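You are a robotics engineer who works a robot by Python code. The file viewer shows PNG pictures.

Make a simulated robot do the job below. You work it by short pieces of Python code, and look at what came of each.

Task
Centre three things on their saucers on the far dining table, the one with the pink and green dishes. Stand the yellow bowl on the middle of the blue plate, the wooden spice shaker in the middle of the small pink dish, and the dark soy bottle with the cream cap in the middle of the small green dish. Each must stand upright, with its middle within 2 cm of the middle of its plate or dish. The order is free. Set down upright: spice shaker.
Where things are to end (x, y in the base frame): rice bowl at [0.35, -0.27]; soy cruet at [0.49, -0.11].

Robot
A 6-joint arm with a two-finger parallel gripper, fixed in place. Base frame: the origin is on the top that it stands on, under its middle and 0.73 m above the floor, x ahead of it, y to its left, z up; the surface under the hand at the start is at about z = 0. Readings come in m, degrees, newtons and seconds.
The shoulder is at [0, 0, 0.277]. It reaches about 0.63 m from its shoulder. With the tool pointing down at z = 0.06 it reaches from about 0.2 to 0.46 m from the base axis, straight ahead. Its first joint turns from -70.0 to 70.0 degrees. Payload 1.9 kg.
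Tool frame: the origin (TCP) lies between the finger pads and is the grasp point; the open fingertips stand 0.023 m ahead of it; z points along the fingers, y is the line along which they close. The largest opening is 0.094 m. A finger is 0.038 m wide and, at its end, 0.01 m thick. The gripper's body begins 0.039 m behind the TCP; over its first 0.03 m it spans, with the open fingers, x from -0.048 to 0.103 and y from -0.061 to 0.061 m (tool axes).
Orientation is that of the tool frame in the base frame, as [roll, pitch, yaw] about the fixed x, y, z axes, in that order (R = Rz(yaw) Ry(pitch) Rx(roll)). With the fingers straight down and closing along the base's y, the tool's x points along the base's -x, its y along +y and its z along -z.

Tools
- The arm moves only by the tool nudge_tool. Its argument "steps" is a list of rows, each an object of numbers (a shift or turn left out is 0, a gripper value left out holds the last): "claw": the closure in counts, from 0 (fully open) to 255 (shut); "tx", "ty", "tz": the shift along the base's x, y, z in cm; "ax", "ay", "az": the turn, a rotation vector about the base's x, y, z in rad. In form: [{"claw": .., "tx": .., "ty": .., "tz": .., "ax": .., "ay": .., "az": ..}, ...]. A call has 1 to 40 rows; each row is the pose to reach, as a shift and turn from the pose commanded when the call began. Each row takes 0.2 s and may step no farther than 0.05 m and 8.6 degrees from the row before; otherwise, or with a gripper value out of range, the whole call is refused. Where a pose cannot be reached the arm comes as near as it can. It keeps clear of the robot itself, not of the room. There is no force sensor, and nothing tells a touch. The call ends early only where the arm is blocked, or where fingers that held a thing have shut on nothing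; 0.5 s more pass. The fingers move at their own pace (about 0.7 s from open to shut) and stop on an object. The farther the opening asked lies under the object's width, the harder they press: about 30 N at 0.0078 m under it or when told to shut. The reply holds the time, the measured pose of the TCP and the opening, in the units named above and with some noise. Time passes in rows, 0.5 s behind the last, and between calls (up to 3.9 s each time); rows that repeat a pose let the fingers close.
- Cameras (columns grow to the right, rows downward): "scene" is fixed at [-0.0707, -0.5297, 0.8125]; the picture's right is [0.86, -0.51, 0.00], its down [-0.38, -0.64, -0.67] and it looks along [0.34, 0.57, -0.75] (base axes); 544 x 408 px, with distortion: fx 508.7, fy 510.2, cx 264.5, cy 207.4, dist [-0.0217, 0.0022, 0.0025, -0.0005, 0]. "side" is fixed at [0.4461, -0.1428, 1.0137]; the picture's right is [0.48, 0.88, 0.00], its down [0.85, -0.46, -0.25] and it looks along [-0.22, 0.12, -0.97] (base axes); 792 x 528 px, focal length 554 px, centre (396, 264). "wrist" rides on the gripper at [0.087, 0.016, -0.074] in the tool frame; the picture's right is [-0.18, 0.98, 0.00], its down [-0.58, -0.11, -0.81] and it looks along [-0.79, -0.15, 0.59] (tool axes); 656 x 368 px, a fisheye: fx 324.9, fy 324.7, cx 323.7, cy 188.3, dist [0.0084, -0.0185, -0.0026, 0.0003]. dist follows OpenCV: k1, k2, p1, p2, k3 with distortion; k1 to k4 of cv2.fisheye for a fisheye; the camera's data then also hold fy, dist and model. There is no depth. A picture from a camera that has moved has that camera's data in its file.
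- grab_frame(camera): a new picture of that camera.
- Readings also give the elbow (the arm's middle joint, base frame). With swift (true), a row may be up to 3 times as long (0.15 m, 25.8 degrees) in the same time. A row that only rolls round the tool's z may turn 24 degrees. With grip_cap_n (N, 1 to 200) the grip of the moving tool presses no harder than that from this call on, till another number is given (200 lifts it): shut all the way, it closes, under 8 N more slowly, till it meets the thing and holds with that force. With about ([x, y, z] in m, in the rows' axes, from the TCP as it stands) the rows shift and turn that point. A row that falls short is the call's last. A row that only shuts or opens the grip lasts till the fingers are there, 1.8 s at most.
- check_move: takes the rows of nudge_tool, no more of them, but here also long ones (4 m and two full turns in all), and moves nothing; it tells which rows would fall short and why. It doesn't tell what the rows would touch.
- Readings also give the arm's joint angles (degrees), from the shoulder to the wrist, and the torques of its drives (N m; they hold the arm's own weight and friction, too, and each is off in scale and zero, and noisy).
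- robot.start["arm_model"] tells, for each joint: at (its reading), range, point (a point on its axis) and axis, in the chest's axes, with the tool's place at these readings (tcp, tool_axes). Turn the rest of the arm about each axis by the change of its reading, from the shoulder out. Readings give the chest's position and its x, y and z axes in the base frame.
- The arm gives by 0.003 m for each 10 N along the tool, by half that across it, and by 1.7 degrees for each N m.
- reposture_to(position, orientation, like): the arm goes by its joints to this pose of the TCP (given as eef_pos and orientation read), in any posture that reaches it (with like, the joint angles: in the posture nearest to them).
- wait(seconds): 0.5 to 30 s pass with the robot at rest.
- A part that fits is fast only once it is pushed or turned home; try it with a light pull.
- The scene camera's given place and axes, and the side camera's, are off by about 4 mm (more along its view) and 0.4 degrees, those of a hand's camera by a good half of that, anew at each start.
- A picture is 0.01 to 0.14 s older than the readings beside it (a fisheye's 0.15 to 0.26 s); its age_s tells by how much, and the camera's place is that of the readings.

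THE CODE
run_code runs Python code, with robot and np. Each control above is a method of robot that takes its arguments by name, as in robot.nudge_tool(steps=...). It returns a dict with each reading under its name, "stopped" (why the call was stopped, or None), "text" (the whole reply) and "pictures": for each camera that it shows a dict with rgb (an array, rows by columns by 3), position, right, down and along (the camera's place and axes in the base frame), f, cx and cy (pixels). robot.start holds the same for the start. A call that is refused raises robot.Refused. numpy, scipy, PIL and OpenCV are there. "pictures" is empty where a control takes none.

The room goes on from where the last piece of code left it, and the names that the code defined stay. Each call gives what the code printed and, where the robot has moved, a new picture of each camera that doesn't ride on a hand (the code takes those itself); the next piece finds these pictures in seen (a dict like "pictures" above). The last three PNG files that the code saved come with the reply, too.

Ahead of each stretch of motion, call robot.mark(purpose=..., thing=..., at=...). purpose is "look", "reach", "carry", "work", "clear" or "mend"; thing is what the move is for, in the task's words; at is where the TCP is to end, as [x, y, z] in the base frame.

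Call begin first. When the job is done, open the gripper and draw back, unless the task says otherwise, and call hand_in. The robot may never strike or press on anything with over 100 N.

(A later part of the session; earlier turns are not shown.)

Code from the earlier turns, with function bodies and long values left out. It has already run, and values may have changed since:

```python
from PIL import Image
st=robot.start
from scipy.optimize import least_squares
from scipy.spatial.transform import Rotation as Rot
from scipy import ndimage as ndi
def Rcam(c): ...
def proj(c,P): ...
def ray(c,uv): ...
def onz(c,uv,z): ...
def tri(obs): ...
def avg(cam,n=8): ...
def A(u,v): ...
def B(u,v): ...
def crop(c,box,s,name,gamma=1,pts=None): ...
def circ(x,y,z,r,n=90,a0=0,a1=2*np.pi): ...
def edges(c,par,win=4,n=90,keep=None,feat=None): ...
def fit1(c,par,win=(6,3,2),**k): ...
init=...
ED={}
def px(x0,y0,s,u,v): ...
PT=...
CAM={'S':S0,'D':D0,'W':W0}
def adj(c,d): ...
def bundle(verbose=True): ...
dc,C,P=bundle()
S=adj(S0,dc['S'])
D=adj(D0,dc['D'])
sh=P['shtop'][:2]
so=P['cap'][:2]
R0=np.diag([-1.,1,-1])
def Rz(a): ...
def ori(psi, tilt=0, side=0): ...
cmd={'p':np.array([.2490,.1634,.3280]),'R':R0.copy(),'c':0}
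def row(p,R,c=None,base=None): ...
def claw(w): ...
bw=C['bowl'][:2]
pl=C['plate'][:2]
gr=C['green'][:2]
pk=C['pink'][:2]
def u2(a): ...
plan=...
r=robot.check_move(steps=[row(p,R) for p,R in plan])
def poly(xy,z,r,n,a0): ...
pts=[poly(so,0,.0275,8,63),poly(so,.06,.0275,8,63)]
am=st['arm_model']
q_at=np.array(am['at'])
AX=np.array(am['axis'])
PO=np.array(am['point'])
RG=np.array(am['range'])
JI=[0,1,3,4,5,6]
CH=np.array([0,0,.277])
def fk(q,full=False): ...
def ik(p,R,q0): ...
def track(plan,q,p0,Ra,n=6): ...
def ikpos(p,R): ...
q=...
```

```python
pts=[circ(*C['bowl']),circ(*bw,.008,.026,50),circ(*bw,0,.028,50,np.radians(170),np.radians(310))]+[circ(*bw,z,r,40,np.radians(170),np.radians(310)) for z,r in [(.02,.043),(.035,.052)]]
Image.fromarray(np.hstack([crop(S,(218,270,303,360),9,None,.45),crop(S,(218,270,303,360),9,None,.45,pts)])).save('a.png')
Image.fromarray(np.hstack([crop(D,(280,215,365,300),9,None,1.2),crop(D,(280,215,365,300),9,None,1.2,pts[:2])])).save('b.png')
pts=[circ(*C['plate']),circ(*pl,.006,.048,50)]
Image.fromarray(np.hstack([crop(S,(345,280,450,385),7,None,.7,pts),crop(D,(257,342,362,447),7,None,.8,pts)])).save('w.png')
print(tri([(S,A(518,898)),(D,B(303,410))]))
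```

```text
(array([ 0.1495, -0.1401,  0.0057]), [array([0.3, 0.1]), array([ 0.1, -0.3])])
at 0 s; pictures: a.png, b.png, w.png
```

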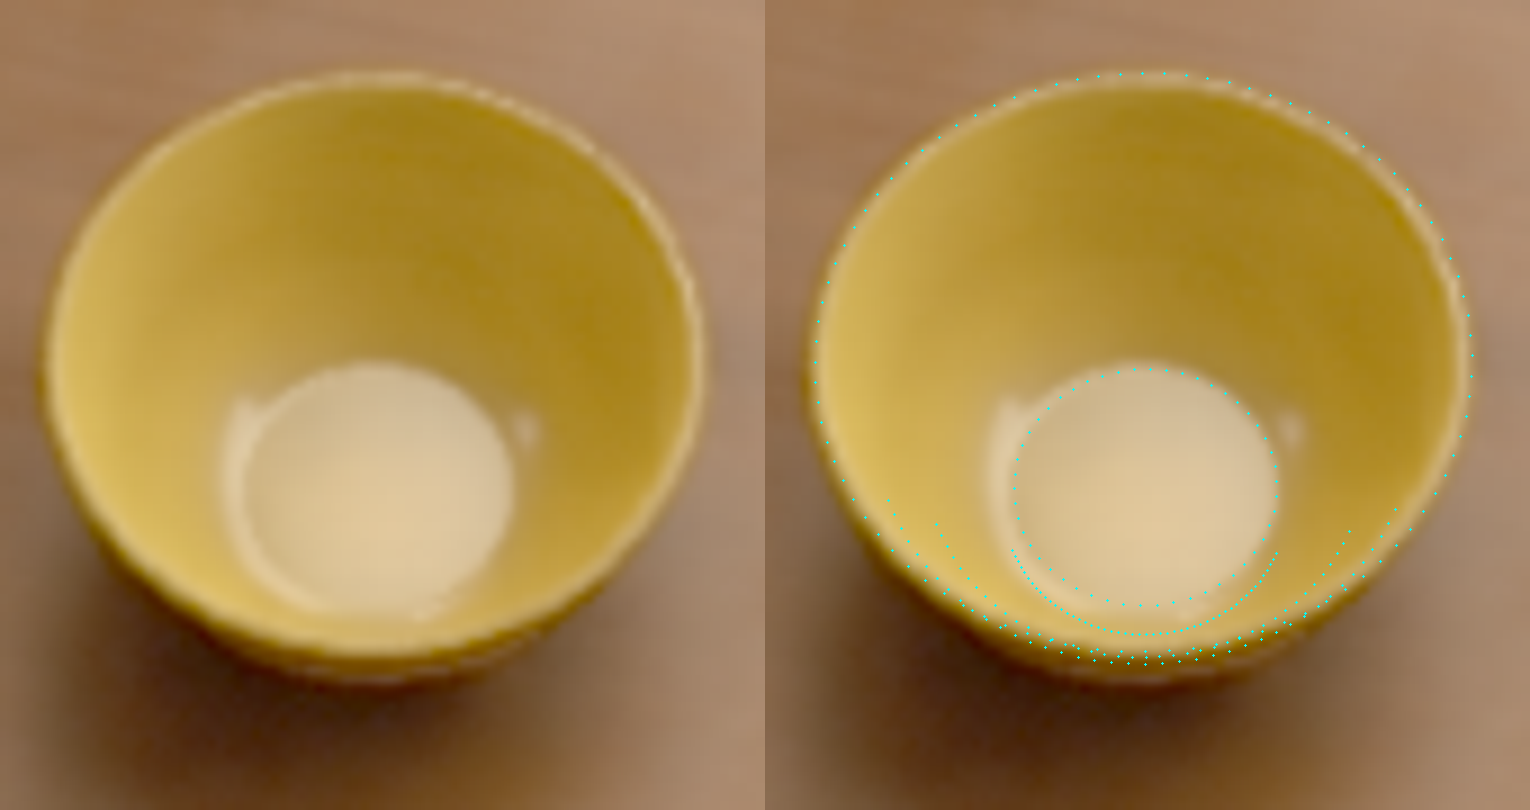

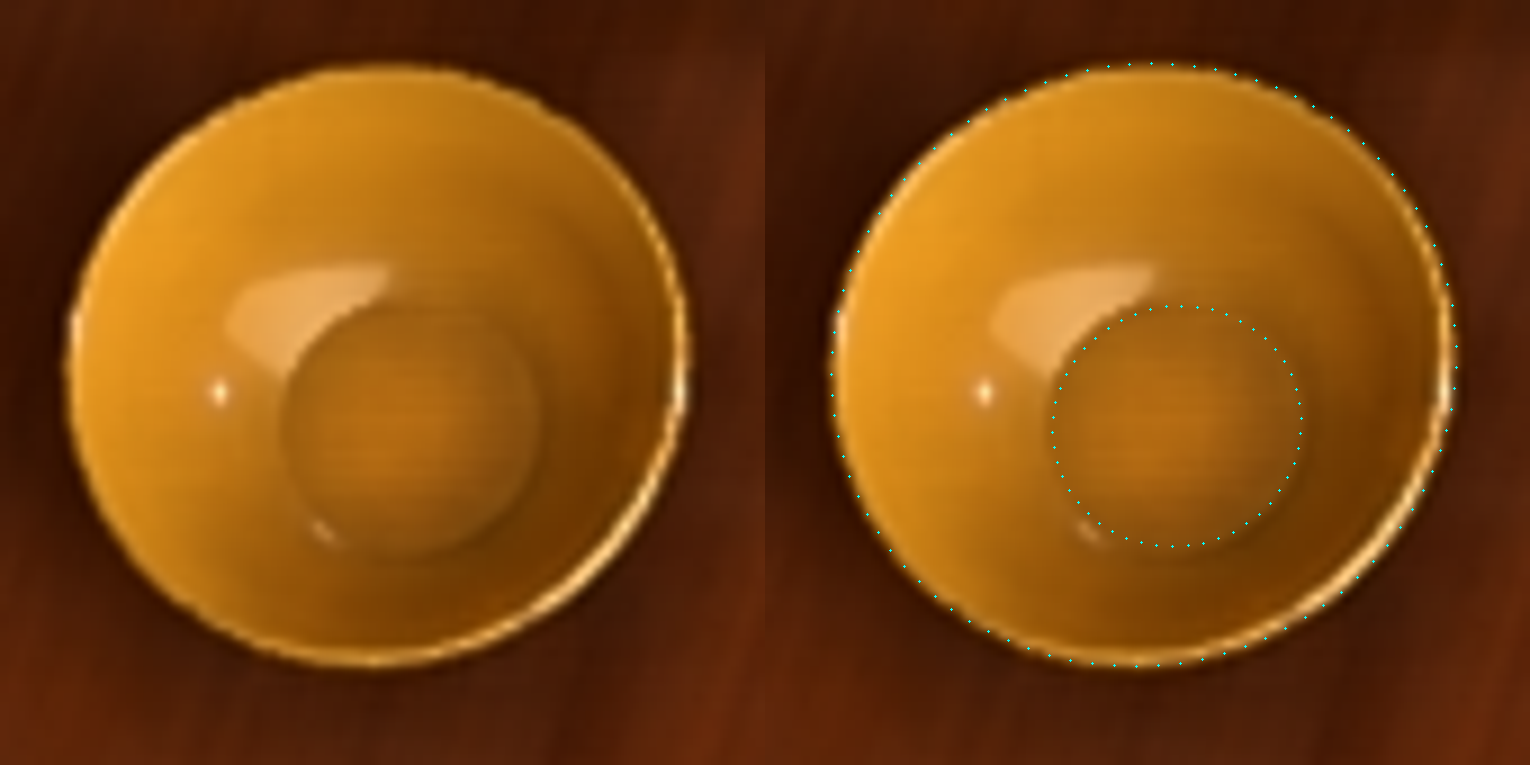

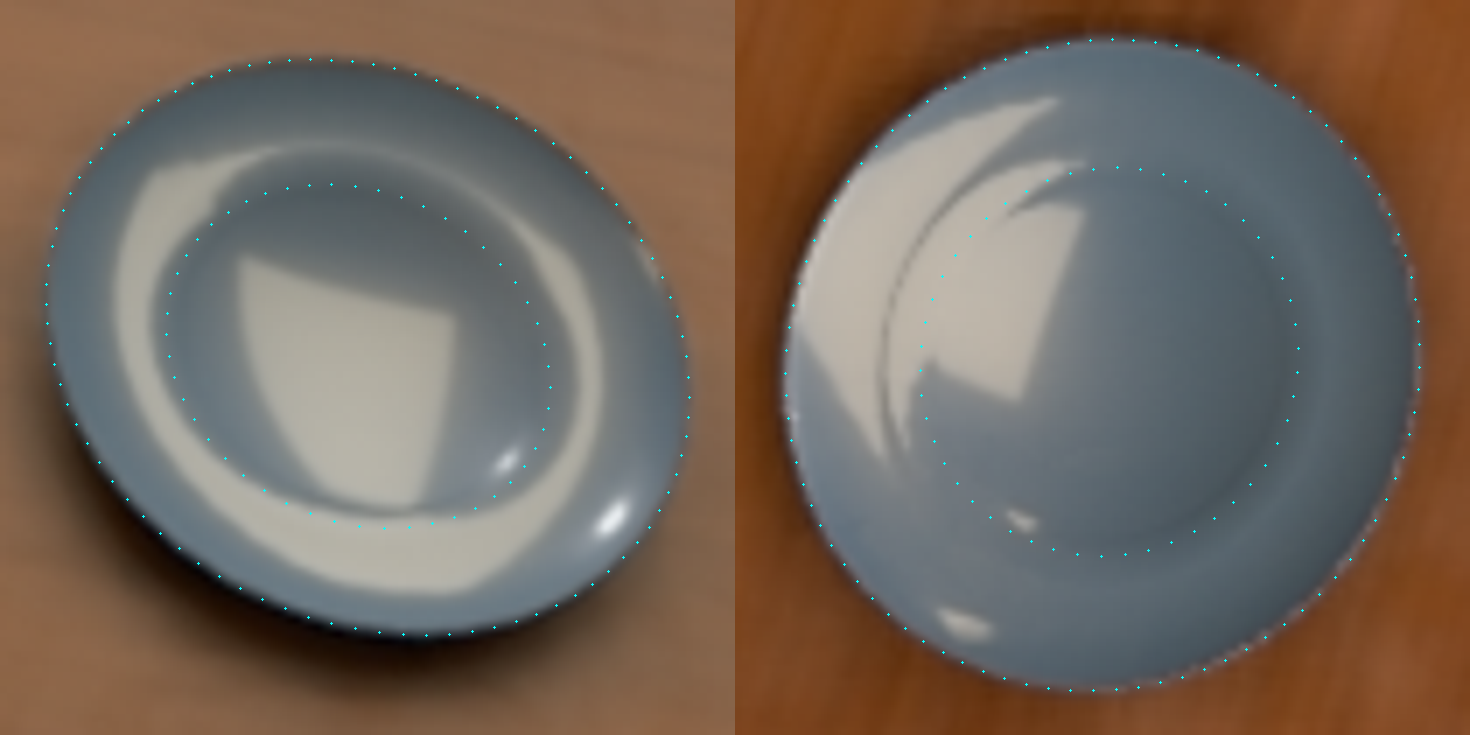

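```python
state=np.array([*cmd['p'],0,0,0,.094])
def ease(s): s=np.clip(s,0,1); return s*s*(3-2*s)
def path(segs,s0=None):
    # segs: (target state, first row, last row); overlapping windows blend
    s0=state if s0 is None else np.array(s0,float); N=max(b for _,a,b in segs); T=np.tile(s0,(N,1)); prev=s0
    for tg,a,b in segs:
        tg=np.array(tg,float); T+=np.outer(ease((np.arange(1,N+1)-a)/(b-a)),tg-prev); prev=tg
    return T
def rows(T): return [row(s[:3],ori(*s[3:6]),np.clip(claw(s[6]),0,255)) for s in T]
last=st; LOG=[]
def preview(T,q=None,s0=None,every=2):
    q=np.array(last['joint angles'])[JI] if q is None else q; pv=state if s0 is None else s0; mx=np.zeros(3)
    for i,s in enumerate(T):
        q2,e=ik(s[:3],ori(*s[3:6]),q)
        mx=np.maximum(mx,[np.linalg.norm(s[:3]-pv[:3]),np.degrees(Rot.from_matrix(ori(*s[3:6])@ori(*pv[3:6]).T).magnitude()),np.abs(q2-q).max()]); q=q2; pv=s
        if i%every==every-1 or i==len(T)-1: print(i+1,s.round(3),q.round(0),'' if e<1e-4 else e)
    print('max step',mx); return q
def go(T,**k):
    global state,last
    r=robot.nudge_tool(steps=rows(T),**k); last=r; state=T[-1].copy(); cmd['p']=state[:3].copy(); cmd['R']=ori(*state[3:6]); LOG.append((state.copy(),r))
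    Rm=Rot.from_euler('xyz',r['orientation'],degrees=True).as_matrix()
    print('stopped',r['stopped'],'t',r['time_s'],'pos',r['eef_pos'],'err',(np.array(r['eef_pos'])-state[:3]).round(4),'rot err',np.degrees(Rot.from_matrix(Rm@cmd['R'].T).as_rotvec()).round(1),'w',r['width'],'\n q',r['joint angles'],'tau',r['joint torques'])
    if r['stopped']: print(r['text'])
    return r
def bowlpose(c,az,dz=0,back=0,w=.04,lean=15):
    r=.0575+back*np.sin(np.radians(lean)); return np.array([*(c+r*u2(az)),.055+dz+back*np.cos(np.radians(lean)),az-90,0,-lean,w])
for az in (20,30,40,50): s=bowlpose(bw,az); print(az,ikpos(s[:3],ori(*s[3:6])).round(0))
for az in (55,65,75,85): s=bowlpose(pl,az,.006); print(az,ikpos(s[:3],ori(*s[3:6])).round(0))
pre=bowlpose(bw,35,back=.055)
T=path([([*pre[:2],.20,*pre[3:]],0,13),(pre,5,15)])
q=preview(T)
print(robot.check_move(steps=rows(T))['text'])
preview(path([(bowlpose(bw,35),0,6)],pre),q,pre)
```

```text
20 [ 23.  52. 121. -37.  24.  71.]
30 [ 21.  52. 125. -47.  20.  76.]
40 [ 18.  51. 129. -64.  17.  87.]
50 [ 16.  51. 133. -87.  16. 103.]
55 [ 25.  82.  33. -39.  80.  -6.]
65 [ 25.  75.  50. -36.  66.  -7.]
75 [ 25.  70.  62. -35.  55. -10.]
85 [ 26.  67.  71. -34.  45. -15.]
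2 [ 0.246  0.147  0.32  -3.505  0.    -0.956  0.091] [-31.  14.  92. -27.  88.   9.] 
4 [  0.24    0.104   0.299 -12.417   0.     -3.386   0.082] [-25.  11. 103. -26.  81.  16.] 
6 [  0.231   0.047   0.269 -24.333   0.     -6.636   0.07 ] [-15.   9. 114. -26.  71.  23.] 
8 [  0.222  -0.013   0.222 -36.85    0.    -10.05    0.058] [ -3.  14. 124. -26.  57.  31.] 
10 [  0.214  -0.064   0.171 -47.565   0.    -12.972   0.047] [  9.  24. 128. -28.  43.  42.] 
12 [  0.21   -0.095   0.13  -54.074   0.    -14.747   0.041] [ 16.  34. 127. -32.  35.  51.] 
14 [  0.209  -0.099   0.111 -55.      0.    -15.      0.04 ] [ 17.  39. 126. -35.  31.  56.] 
15 [  0.209  -0.099   0.108 -55.      0.    -15.      0.04 ] [ 17.  40. 126. -35.  30.  57.] 
max step [0.0387 6.5647 7.4144]
every row is in reach
2 [  0.206  -0.101   0.094 -55.      0.    -15.      0.04 ] [ 18.  43. 127. -39.  27.  61.] 
4 [  0.2    -0.105   0.069 -55.      0.    -15.      0.04 ] [ 19.  48. 127. -48.  21.  73.] 
6 [  0.197  -0.107   0.055 -55.      0.    -15.      0.04 ] [ 20.  52. 127. -55.  18.  81.] 
max step [0.0132 0.     6.1556]
at 0 s; pictures: scene, side
```

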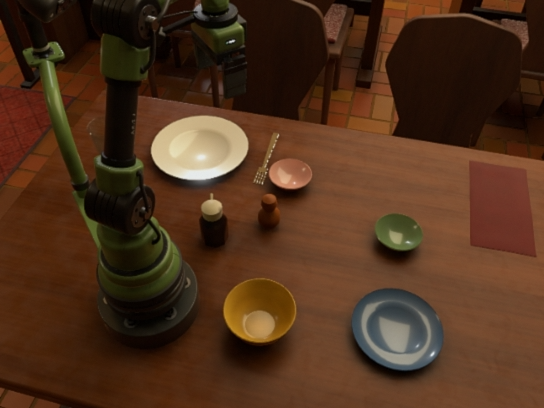

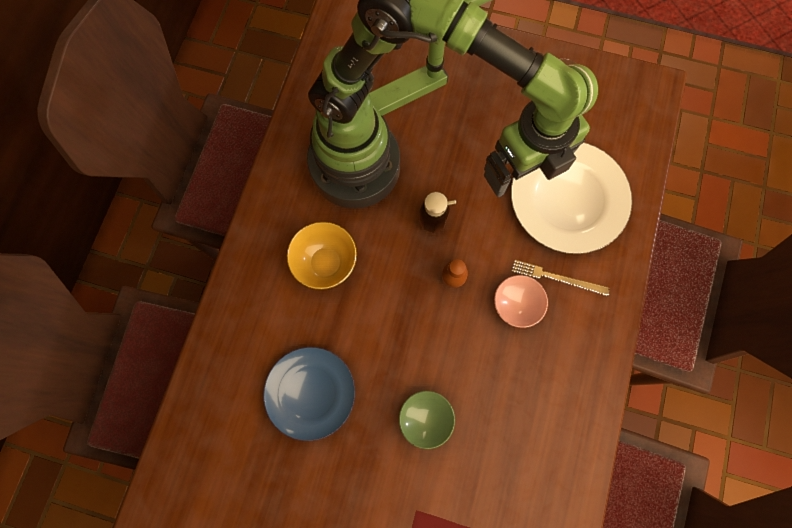

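```python
gb=bowlpose(bw,35)
robot.mark(purpose='reach',thing='yellow bowl',at=gb[:3].round(4).tolist())
r=go(T)
W1=avg('wrist',4); c=adj(W1,dc['W'])
crop(c,(0,0,656,368),2,'w.png',.8,[circ(*C['bowl']),circ(*C['plate']),circ(*C['green']),circ(*bw,.006,.027),np.linspace(state[:3],gb[:3],10)]);
```

```text
stopped None t 3.4 pos [0.2092, -0.1, 0.1088] err [ 0.0001 -0.0008  0.0007] rot err [-0.   0.   0.3] w 0.0402 
 q [17.0, 39.6, 0.0, 126.2, -35.3, 30.4, 56.1] tau [0.1, -4.83, -0.05, -0.99, -0.14, 0.12, 0.06]
at 3 s; pictures: scene, side, w.png
```

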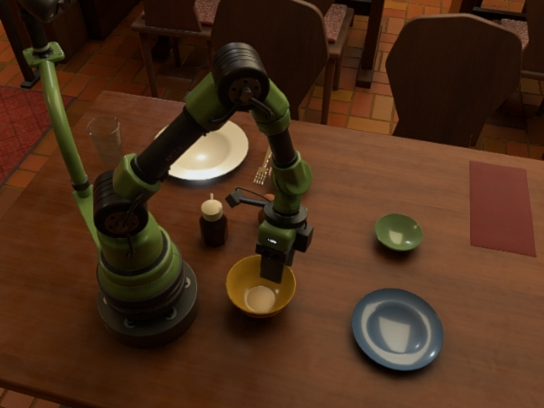

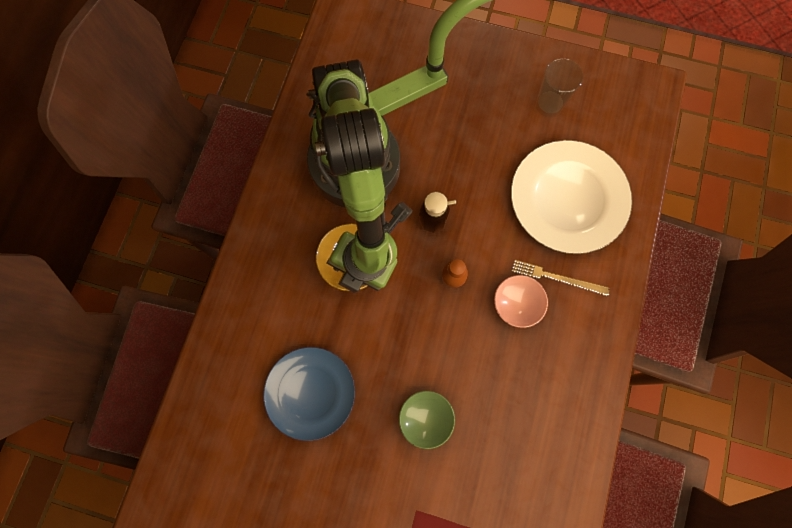

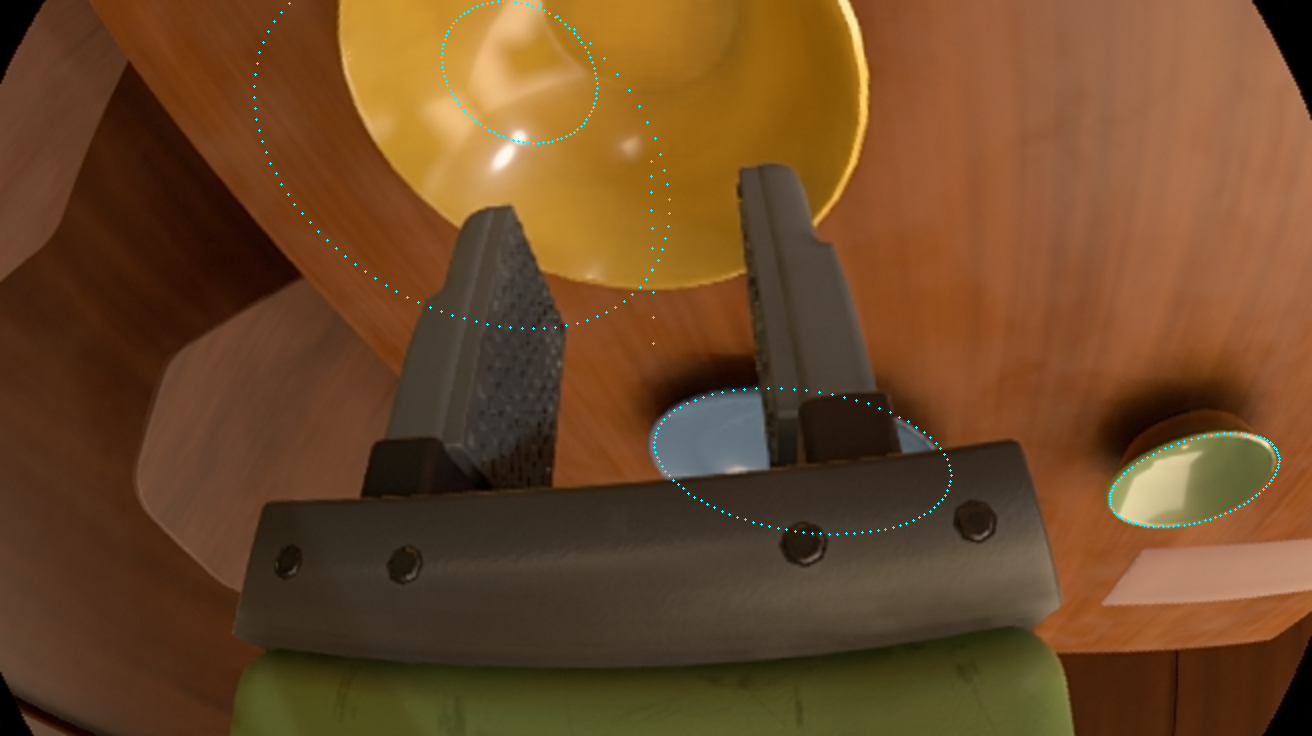

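```python
def look(n=4): return adj(avg('scene',n),dc['S']),adj(avg('side',n),dc['D']),adj(avg('wrist',n),dc['W'])
S1,D1,W1=look()
g=onz(S1,[261,283],.0597)[0]; print(g)
b0=(*g,.0622)
for c in (S1,D1,W1):
    par,E,sd=fit1(c,b0,win=(8,4,2) if c is W1 else (4,2,2)); print(par,len(E),sd)
    if c is S1: b0=par
for n,f in (('plate',[-.6,.3,.6]),('green',[-.6,.9,0]),('pink',None)):
    print(n,fit1(D1,C[n],feat=f)[0]-C[n])
pts=[circ(*b0),circ(*so,.0947,.02),circ(*sh,.073,.014)]
crop(S1,(180,170,340,340),6,'a.png',.7,pts);crop(D1,(290,180,490,310),6,'b.png',.7,pts);crop(W1,(0,0,656,368),2,'w.png',.8,pts);
```

```text
[ 0.1781 -0.0977  0.0597]
[ 0.1783 -0.096   0.0597  0.0623] 78 0.0004556742213759843
[ 0.1781 -0.0965  0.0597  0.0621] 61 0.000431950388678845
[ 0.1758 -0.0967  0.0597  0.0612] 51 0.00048288755600762686
plate [-0.0001  0.0001  0.      0.0004]
green [-0.0001 -0.0001  0.     -0.0001]
pink [-0.      0.      0.      0.0001]
at 3 s; pictures: a.png, b.png, w.png
```

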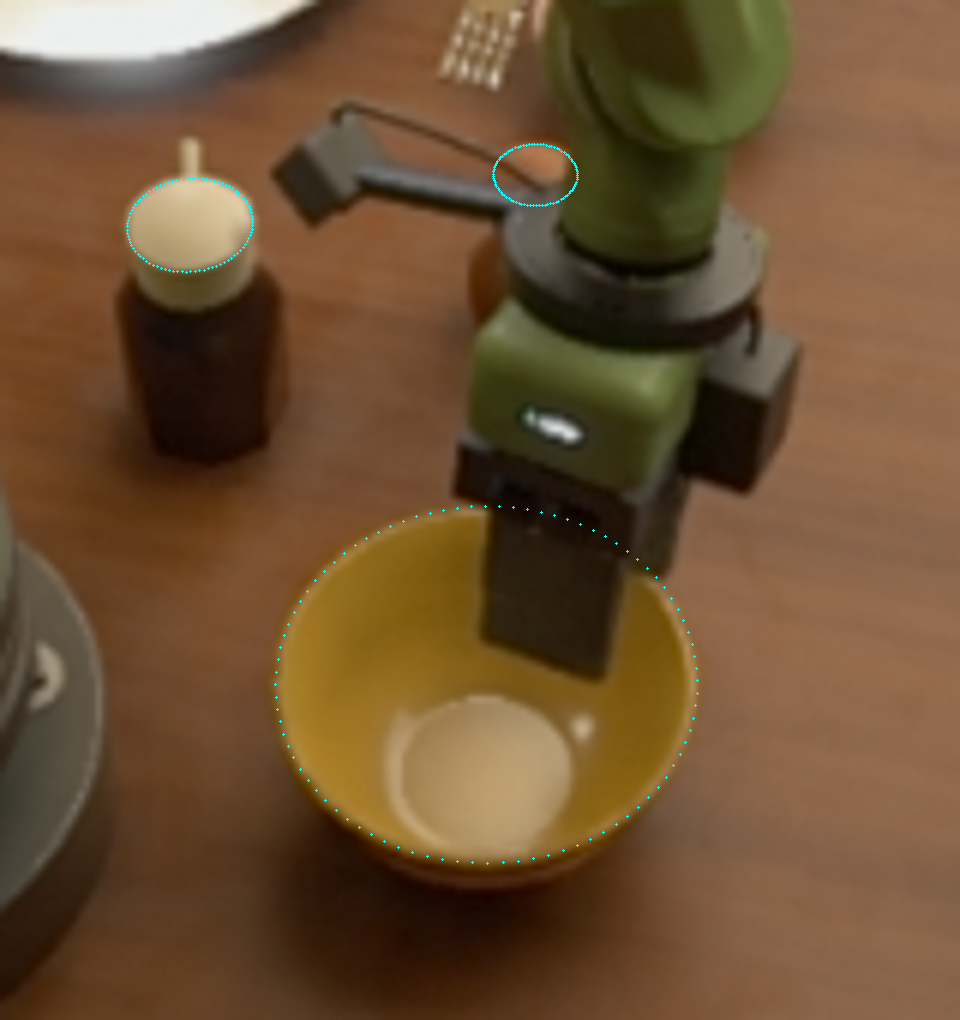

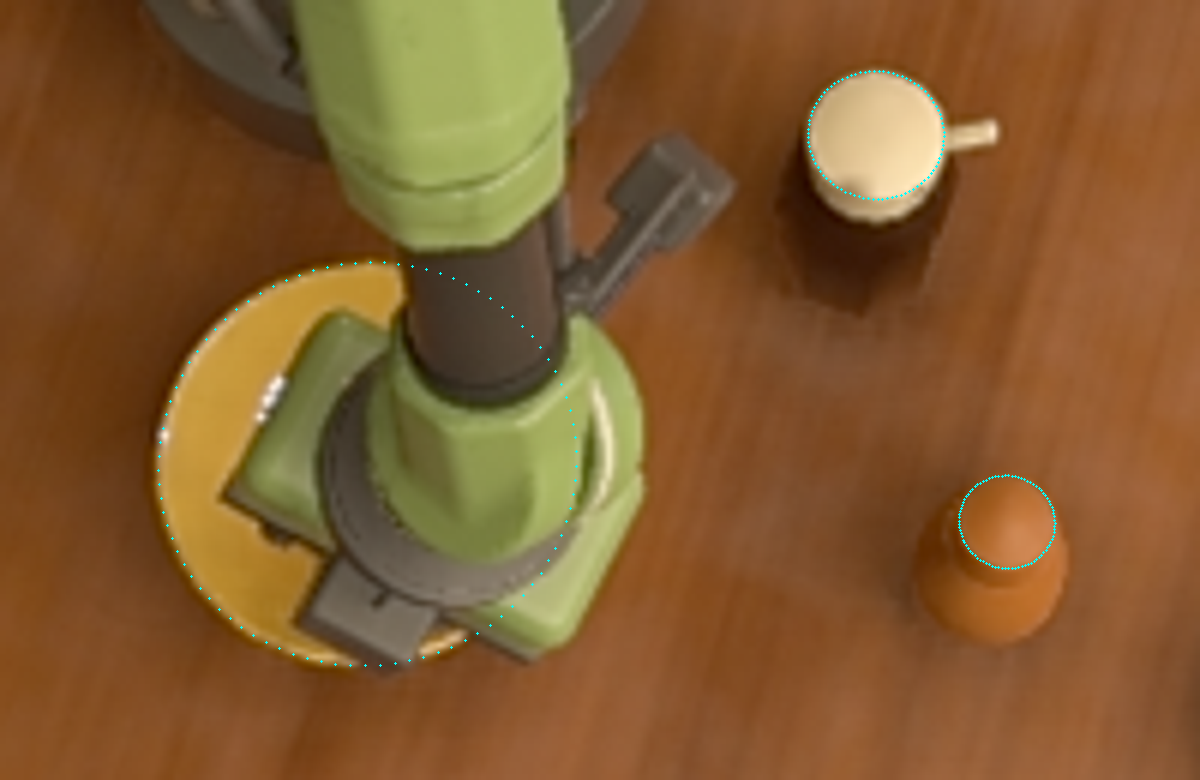

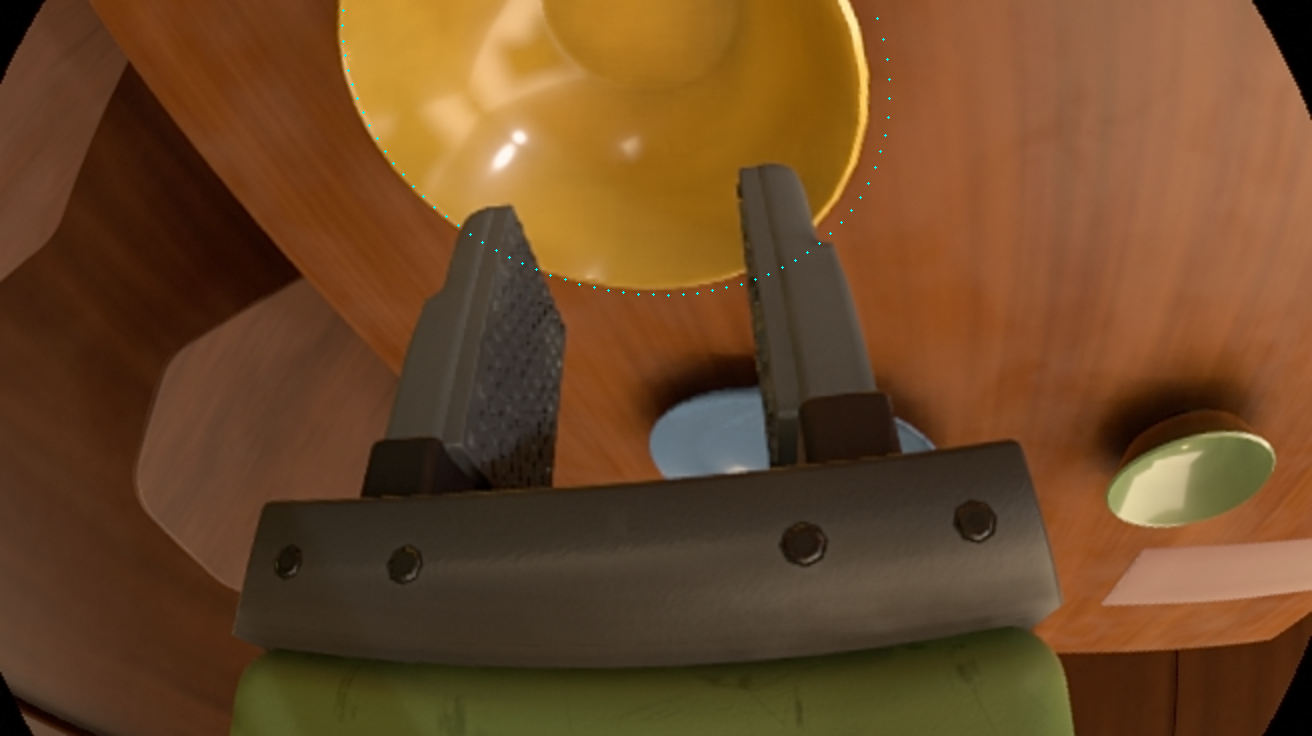

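```python
bw=np.array([.1770,-.0964]); AZ=22
def campos(s): return s[:3]+ori(*s[3:6])@np.array([.095,.017,-.08])
gb=bowlpose(bw,AZ); cp=campos(gb); print(cp,np.linalg.norm(cp[:2]-so),np.linalg.norm(cp[:2]-sh))
pre=bowlpose(bw,AZ,back=.048)
T=path([(pre,0,6)]); preview(T,every=3)
robot.mark(purpose='reach',thing='yellow bowl',at=gb[:3].round(4).tolist())
r=go(T)
S2,D2,W2=look()
for c in (S2,D2,W2):
    par,E,sd=fit1(c,(*bw,.0597,.062),win=(8,4,2) if c is W2 else (4,2,2)); print(par,len(E),sd)
crop(W2,(0,0,656,368),2,'w.png',.8,[circ(*bw,.0597,.062),np.linspace(state[:3],gb[:3],10)]);
```

```text
[0.2291 0.0271 0.1279] 0.07790721147198726 0.06692431115367944
3 [  0.225  -0.085   0.105 -61.5     0.    -15.      0.04 ] [ 14.  42. 122. -29.  34.  58.] 
6 [  0.242  -0.07    0.101 -68.      0.    -15.      0.04 ] [ 11.  44. 116. -25.  38.  61.] 
max step [0.0107 3.1296 2.6703]
stopped None t 5.1 pos [0.2426, -0.0707, 0.1019] err [ 0.0008 -0.0005  0.0005] rot err [0.1 0.  0.1] w 0.0402 
 q [10.9, 44.2, 0.0, 116.1, -24.7, 38.6, 60.4] tau [-0.6, -5.54, -0.27, -1.23, -0.14, 0.34, 0.06]
[ 0.1783 -0.096   0.0597  0.0625] 81 0.00045166281256724876
[ 0.1782 -0.0965  0.0597  0.0622] 76 0.00042916094663473657
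[ 0.1741 -0.0977  0.0597  0.0622] 76 0.0004309649952047841
at 5 s; pictures: scene, side, w.png
```

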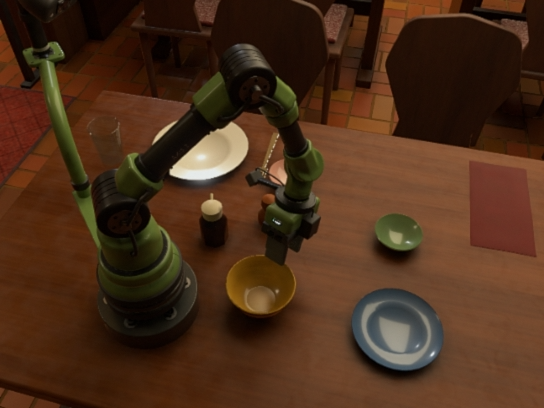

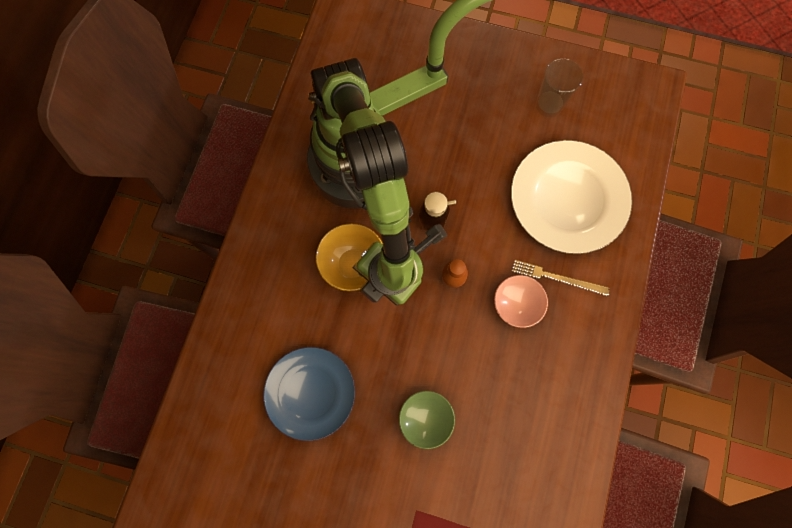

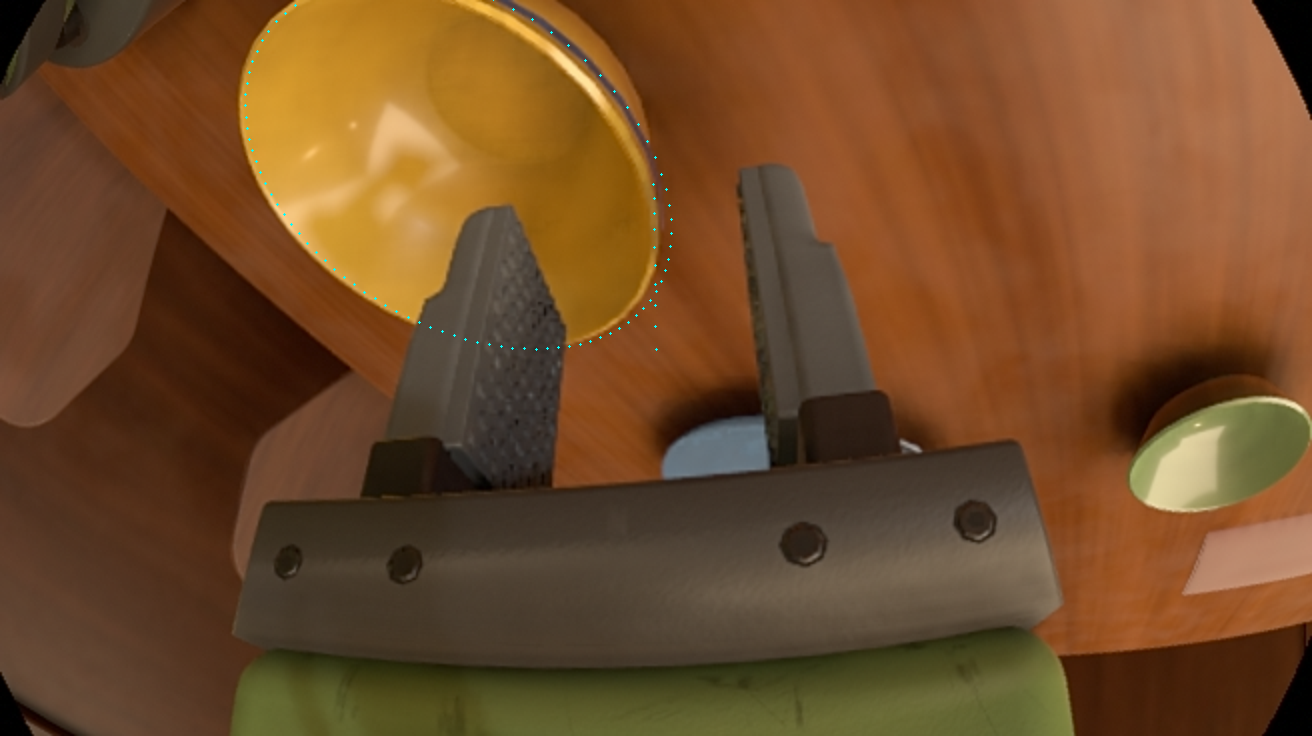

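```python
def unadj(c,d):
    c2=dict(c); R=Rot.from_rotvec(-d[3:]).as_matrix()@Rcam(c); c2['position']=c['position']-d[:3]@R; c2['right'],c2['down'],c2['along']=R; return c2
CAM['W1']=unadj(W1,dc['W']);CAM['W2']=unadj(W2,dc['W'])
init['bowl2']=(*bw,.0597,.062); CN=['bowl','plate','green','pink','white','bowl2']
for k,c in (('S',S2),('D',D2),('W1',W1),('W2',W2)):
    ED['bowl2',k]=fit1(c,init['bowl2'],win=(8,4,2) if k[0]=='W' else (4,2,2))[1]
for k,c in (('W1',W1),('W2',W2)):
    par,E,sd=fit1(c,C['green'],win=(5,3,2),feat=[-.3,.8,.2]); ED['green',k]=E; print(par,len(E),sd)
    par,E,sd=fit1(c,C['plate'],win=(4,2),feat=[-.3,.3,.8],keep=lambda q:q[0]<377 and q[1]<235); ED['plate',k]=E; print(par,len(E),sd)
# nominal hand camera in the tool frame
Rm=Rot.from_euler('xyz',last['orientation'],degrees=True).as_matrix(); cT=dict(CAM['W2']); cT['position']=Rm.T@(cT['position']-last['eef_pos'])
for k in ('right','down','along'): cT[k]=Rm.T@cT[k]
print(cT['position'])
FT=[(.0201,(741,170)),(-.0201,(513,207)),(.047,(888,155)),(-.047,(388,232))]
def bundle2(verbose=False):
    PN=list(PT); WK=[k for k in CAM if k[0]=='W']
    x0=np.r_[np.zeros(18),np.concatenate([C.get(n,init[n]) for n in CN]),.043,.088,np.concatenate([tri([(CAM[k],v) for k,v in PT[n][2].items()])[0] for n in PN]),np.zeros(6*len(WK)),np.zeros(3)]
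    def un(x):
        d={k:x[6*i:6*i+6] for i,k in enumerate('SDW')}
        C={n:x[18+4*i:22+4*i] for i,n in enumerate(CN)}; o=18+4*len(CN)
        C['basetop']=np.array([0,0,x[o],x[o+1]]);C['basebot']=np.array([0,0,0,x[o+1]])
        P={n:x[o+2+3*i:o+5+3*i] for i,n in enumerate(PN)}; o+=2+3*len(PN)
        e={k:x[o+6*i:o+6*i+6] for i,k in enumerate(WK)}
        return d,C,P,e,x[-3:]
    def res(x,pr=False):
        d,C,P,ev,ft=un(x); cams={k:adj(c,d[k[0]]+ev.get(k,0)) for k,c in CAM.items()}; r=[ft/.0015]
        for k in 'SDW': r.append(d[k]/((.6 if k=='W' else 1)*np.array([.003,.003,.006,.005,.005,.005])))
        for k in WK: r.append(ev[k]/np.array([.0008]*3+[.002]*3))
        ct=adj(cT,d['W'])
        for y,uv in FT:
            e=proj(ct,[.019+ft[0],y+np.sign(y)*(.001+ft[1]),.023+ft[2]])[0]-(np.array(uv)/2-.5); r.append(e/1.0)
            if pr: print('ft',e.round(1),end='; ')
        for (n,k),E in ED.items():
            if n not in C or len(E)==0: continue
            p=C[n]; Q=onz(cams[k],E,p[2]); v=Q[:,:2]-p[:2]; a=np.arctan2(v[:,1],v[:,0])
            f=lambda a:proj(cams[k],np.c_[p[0]+p[3]*np.cos(a),p[1]+p[3]*np.sin(a),np.full(len(a),p[2])])
            u=f(a); t=f(a+.01)-u; t/=np.linalg.norm(t,axis=1)[:,None]; e=(E-u)[:,0]*t[:,1]-(E-u)[:,1]*t[:,0]
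            r.append(e/(.5 if n.startswith('base') else (.7 if k[0]=='W' and k!='W' else .3))*min(1,np.sqrt(8/len(E))))
            if pr: print(n,k,e.mean().round(2),e.std().round(2),end='; ')
        for n in PN:
            r.append([(P[n][2]-PT[n][0])/PT[n][1]])
            for k,uv in PT[n][2].items(): r.append((proj(cams[k],P[n])[0]-uv)/.4)
        return np.concatenate(r)
    s=least_squares(res,x0,x_scale=.001,loss='soft_l1',f_scale=2)
    d,C2,P2,ev,ft=un(s.x); res(s.x,verbose); print(); print(d,ft); 
    if verbose: print(ev)
    for n in C2: print(n,C2[n])
    for n in ('shtop','cap','spout'): print(n,P2[n])
    return d,C2,P2,{k:adj(c,d[k[0]]+ev.get(k,0)) for k,c in CAM.items()}
dc,C,P,CA=bundle2(True)
b=C['bowl2']; g=C['green']
crop(CA['W2'],(220,0,360,130),8,'w.png',.6,[circ(*b,n=200)]+[circ(*b[:2],z,r,120,0,2.2) for z,r in [(.015,.043),(.025,.051),(.035,.0555),(.045,.0585)]]);
crop(CA['W2'],(545,170,656,270),10,'a.png',.55,[circ(*g)]+[circ(*g[:2],z,r,60,1.2,4.6) for z,r in [(0,.028),(.012,.039)]]);
```

```text
[ 0.4875 -0.114   0.028   0.0485] 69 0.0006656168200590346
[ 0.3522 -0.2749  0.0162  0.0818] 22 0.0004083685277659743
[ 0.4906 -0.1147  0.028   0.0491] 68 0.0005999626170122036
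[ 0.3592 -0.2799  0.0162  0.0902] 15 0.00020388806901147757
[ 0.0885  0.0161 -0.0728]
ft [-0.1  0.2]; ft [-0.3 -0.7]; ft [0.2 0.6]; ft [ 0.2 -0.2]; bowl S -0.03 0.17; bowl D 0.05 0.15; bowl W -0.04 0.25; plate S 0.33 0.22; plate D -0.21 0.16; plate W -0.13 0.22; green S -0.1 0.18; green D 0.03 0.15; pink S -0.04 0.12; pink D -0.03 0.14; pink W 0.04 0.23; white S 0.09 0.11; white D -0.04 0.21; white W -0.02 0.16; basetop D 0.29 0.26; basebot D -0.16 0.4; basetop S -0.18 0.52; basebot S -0.26 0.8; bowl2 S -0.14 0.29; bowl2 D -0.09 0.23; bowl2 W1 0.27 0.5; bowl2 W2 0.07 0.44; green W1 -0.03 0.32; plate W1 0.17 0.42; green W2 0.05 0.44; plate W2 -0.16 0.33; 
{'S': array([-0.0002, -0.003 , -0.0078, -0.0007, -0.0012,  0.0007]), 'D': array([-0.0024, -0.0009, -0.0033,  0.0013,  0.0037,  0.0013]), 'W': array([ 0.0015, -0.0006,  0.0012, -0.0028, -0.0023, -0.0004])} [ 0.  0. -0.]
{'W': array([-0.0014, -0.0006,  0.0005,  0.0009, -0.0014,  0.0002]), 'W1': array([ 0.0002,  0.0011, -0.001 , -0.0016,  0.0003, -0.0003]), 'W2': array([ 0.0013, -0.0004,  0.0005, -0.0004, -0.    ,  0.0004])}
bowl [ 0.1502 -0.1402  0.0604  0.0621]
plate [ 0.3518 -0.272   0.0174  0.0797]
green [ 0.4896 -0.112   0.0285  0.048 ]
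pink [0.3906 0.1386 0.0277 0.0481]
white [0.2603 0.3334 0.0195 0.115 ]
bowl2 [ 0.178  -0.096   0.0596  0.0621]
basetop [0.     0.     0.0435 0.0877]
basebot [0.     0.     0.     0.0877]
shtop [0.2878 0.0597 0.0733]
cap [0.1711 0.0798 0.0947]
spout [0.1867 0.1108 0.0957]
at 5 s; pictures: w.png, a.png
```

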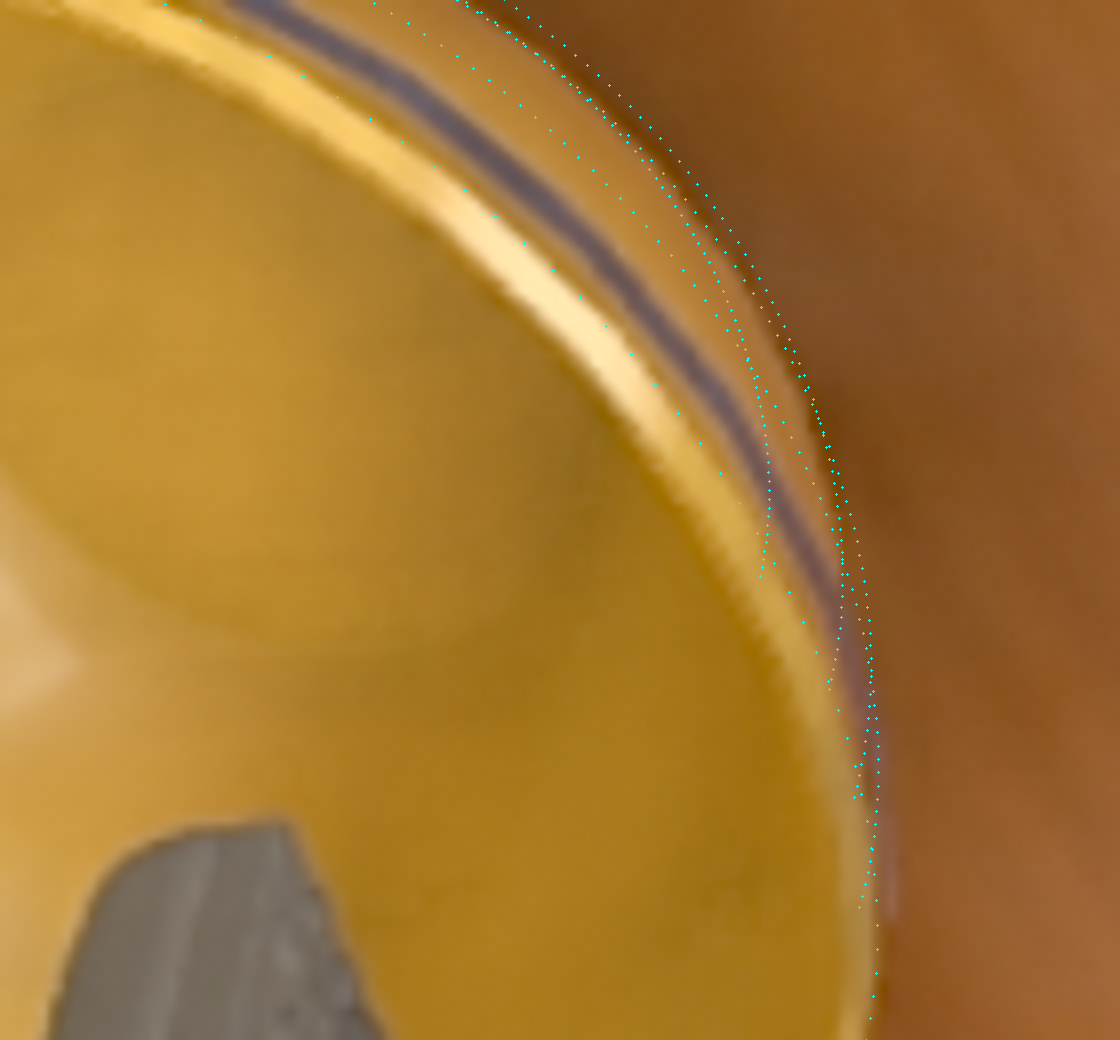

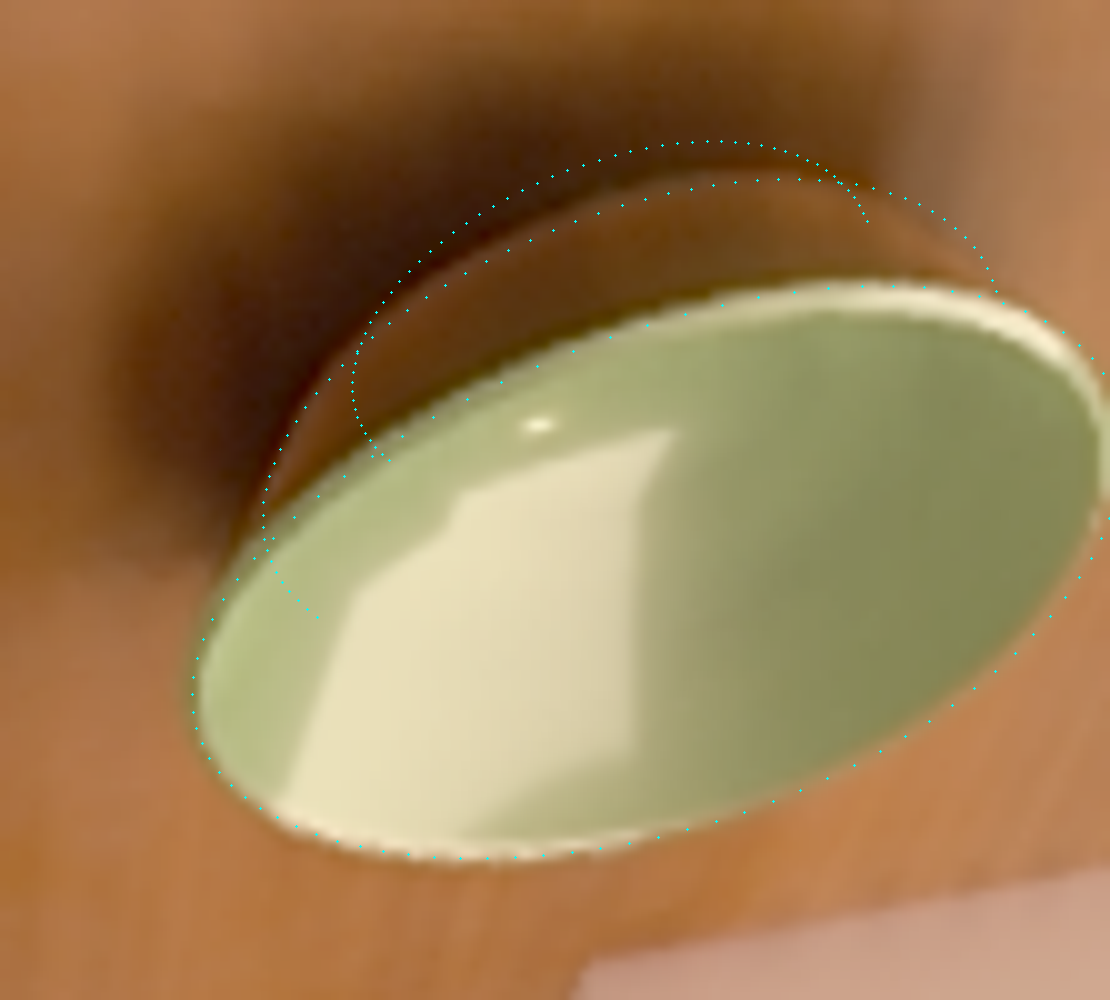

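```python
bw=C['bowl2'][:2]-[.0007,0]; pl=C['plate'][:2]; gr=C['green'][:2]; pk=C['pink'][:2]; sh=P['shtop'][:2]; so=P['cap'][:2]
gb=bowlpose(bw,AZ); gc=bowlpose(bw,AZ,w=0)
T=path([(gb,0,6),(gc,6,10)]); T=np.vstack([T,T[-1]])
robot.mark(purpose='reach',thing='yellow bowl',at=gb[:3].round(4).tolist())
r=go(T,grip_cap_n=30)
def fitrim(cams,c0,rad,feat=None,n0=(0,0)):
    # free-standing (tilted) circle from several views
    def ring(x,n=90,k=1):
        return circ(0,0,0,rad*k,n)@Rot.from_rotvec([x[3],x[4],0]).as_matrix().T+x[:3]
    x=np.r_[c0,n0]
    for win in (5,3,2):
        obs=[]
        for c in cams:
            w_=win*(2 if c.get('model')=='fisheye' else 1)
            uv=proj(c,ring(x)); t=np.roll(uv,-1,0)-np.roll(uv,1,0); nn=np.c_[t[:,1],-t[:,0]]; nn/=np.linalg.norm(nn,axis=1)[:,None]; nn*=np.sign(((proj(c,ring(x,k=1.02))-uv)*nn).sum(1))[:,None]
            s=np.arange(-w_,w_+.01,.1); H,W_=c['rgb'].shape[:2]; I=[];Q=[]
            im=c['rgb']@np.array(feat or [.2,.5,.3])
            for j,(p,d) in enumerate(zip(uv,nn)):
                q=p+s[:,None]*d
                if q.min()<1 or q[:,0].max()>W_-2 or q[:,1].max()>H-2: continue
                g=-ndi.gaussian_filter1d(ndi.map_coordinates(im,[q[:,1],q[:,0]],order=1),5,order=1,mode='nearest'); i=g.argmax()
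                if 2<i<len(s)-3 and g[i]>.8: I.append(j);Q.append(q[i])
            if I: obs.append((c,I,np.array(Q),nn[I]))
        f=lambda x:np.concatenate([((proj(c,ring(x))[I]-Q)*N).sum(1)*(.3 if c.get('model')=='fisheye' else 1) for c,I,Q,N in obs])
        s=least_squares(f,x,loss='cauchy',f_scale=.4,x_scale=[.001]*3+[.02]*2); x=s.x
    print('centre',x[:3],'tilt deg',np.degrees(x[3:]).round(1),'n',len(s.fun),'med',np.median(np.abs(s.fun)).round(2)); return x,ring(x)
S3,D3,W3=look(); x,rg=fitrim([S3,D3,W3],[*bw,.0596],.0621)
crop(W3,(0,0,656,368),2,'w.png',.8,[rg]);
```

```text
stopped None t 8.3 pos [0.2297, -0.0744, 0.0568] err [-0.0009  0.      0.0018] rot err [-0.5  1.2  0. ] w 0.01 
 q [11.7, 53.3, 0.0, 117.0, -29.0, 29.0, 69.8] tau [-1.06, -4.92, -0.25, -1.55, 0.05, -0.56, 0.09]
centre [ 0.1801 -0.0947  0.0617] tilt deg [ 0.7 -1.2] n 193 med 0.2
at 8 s; pictures: scene, side, w.png
```

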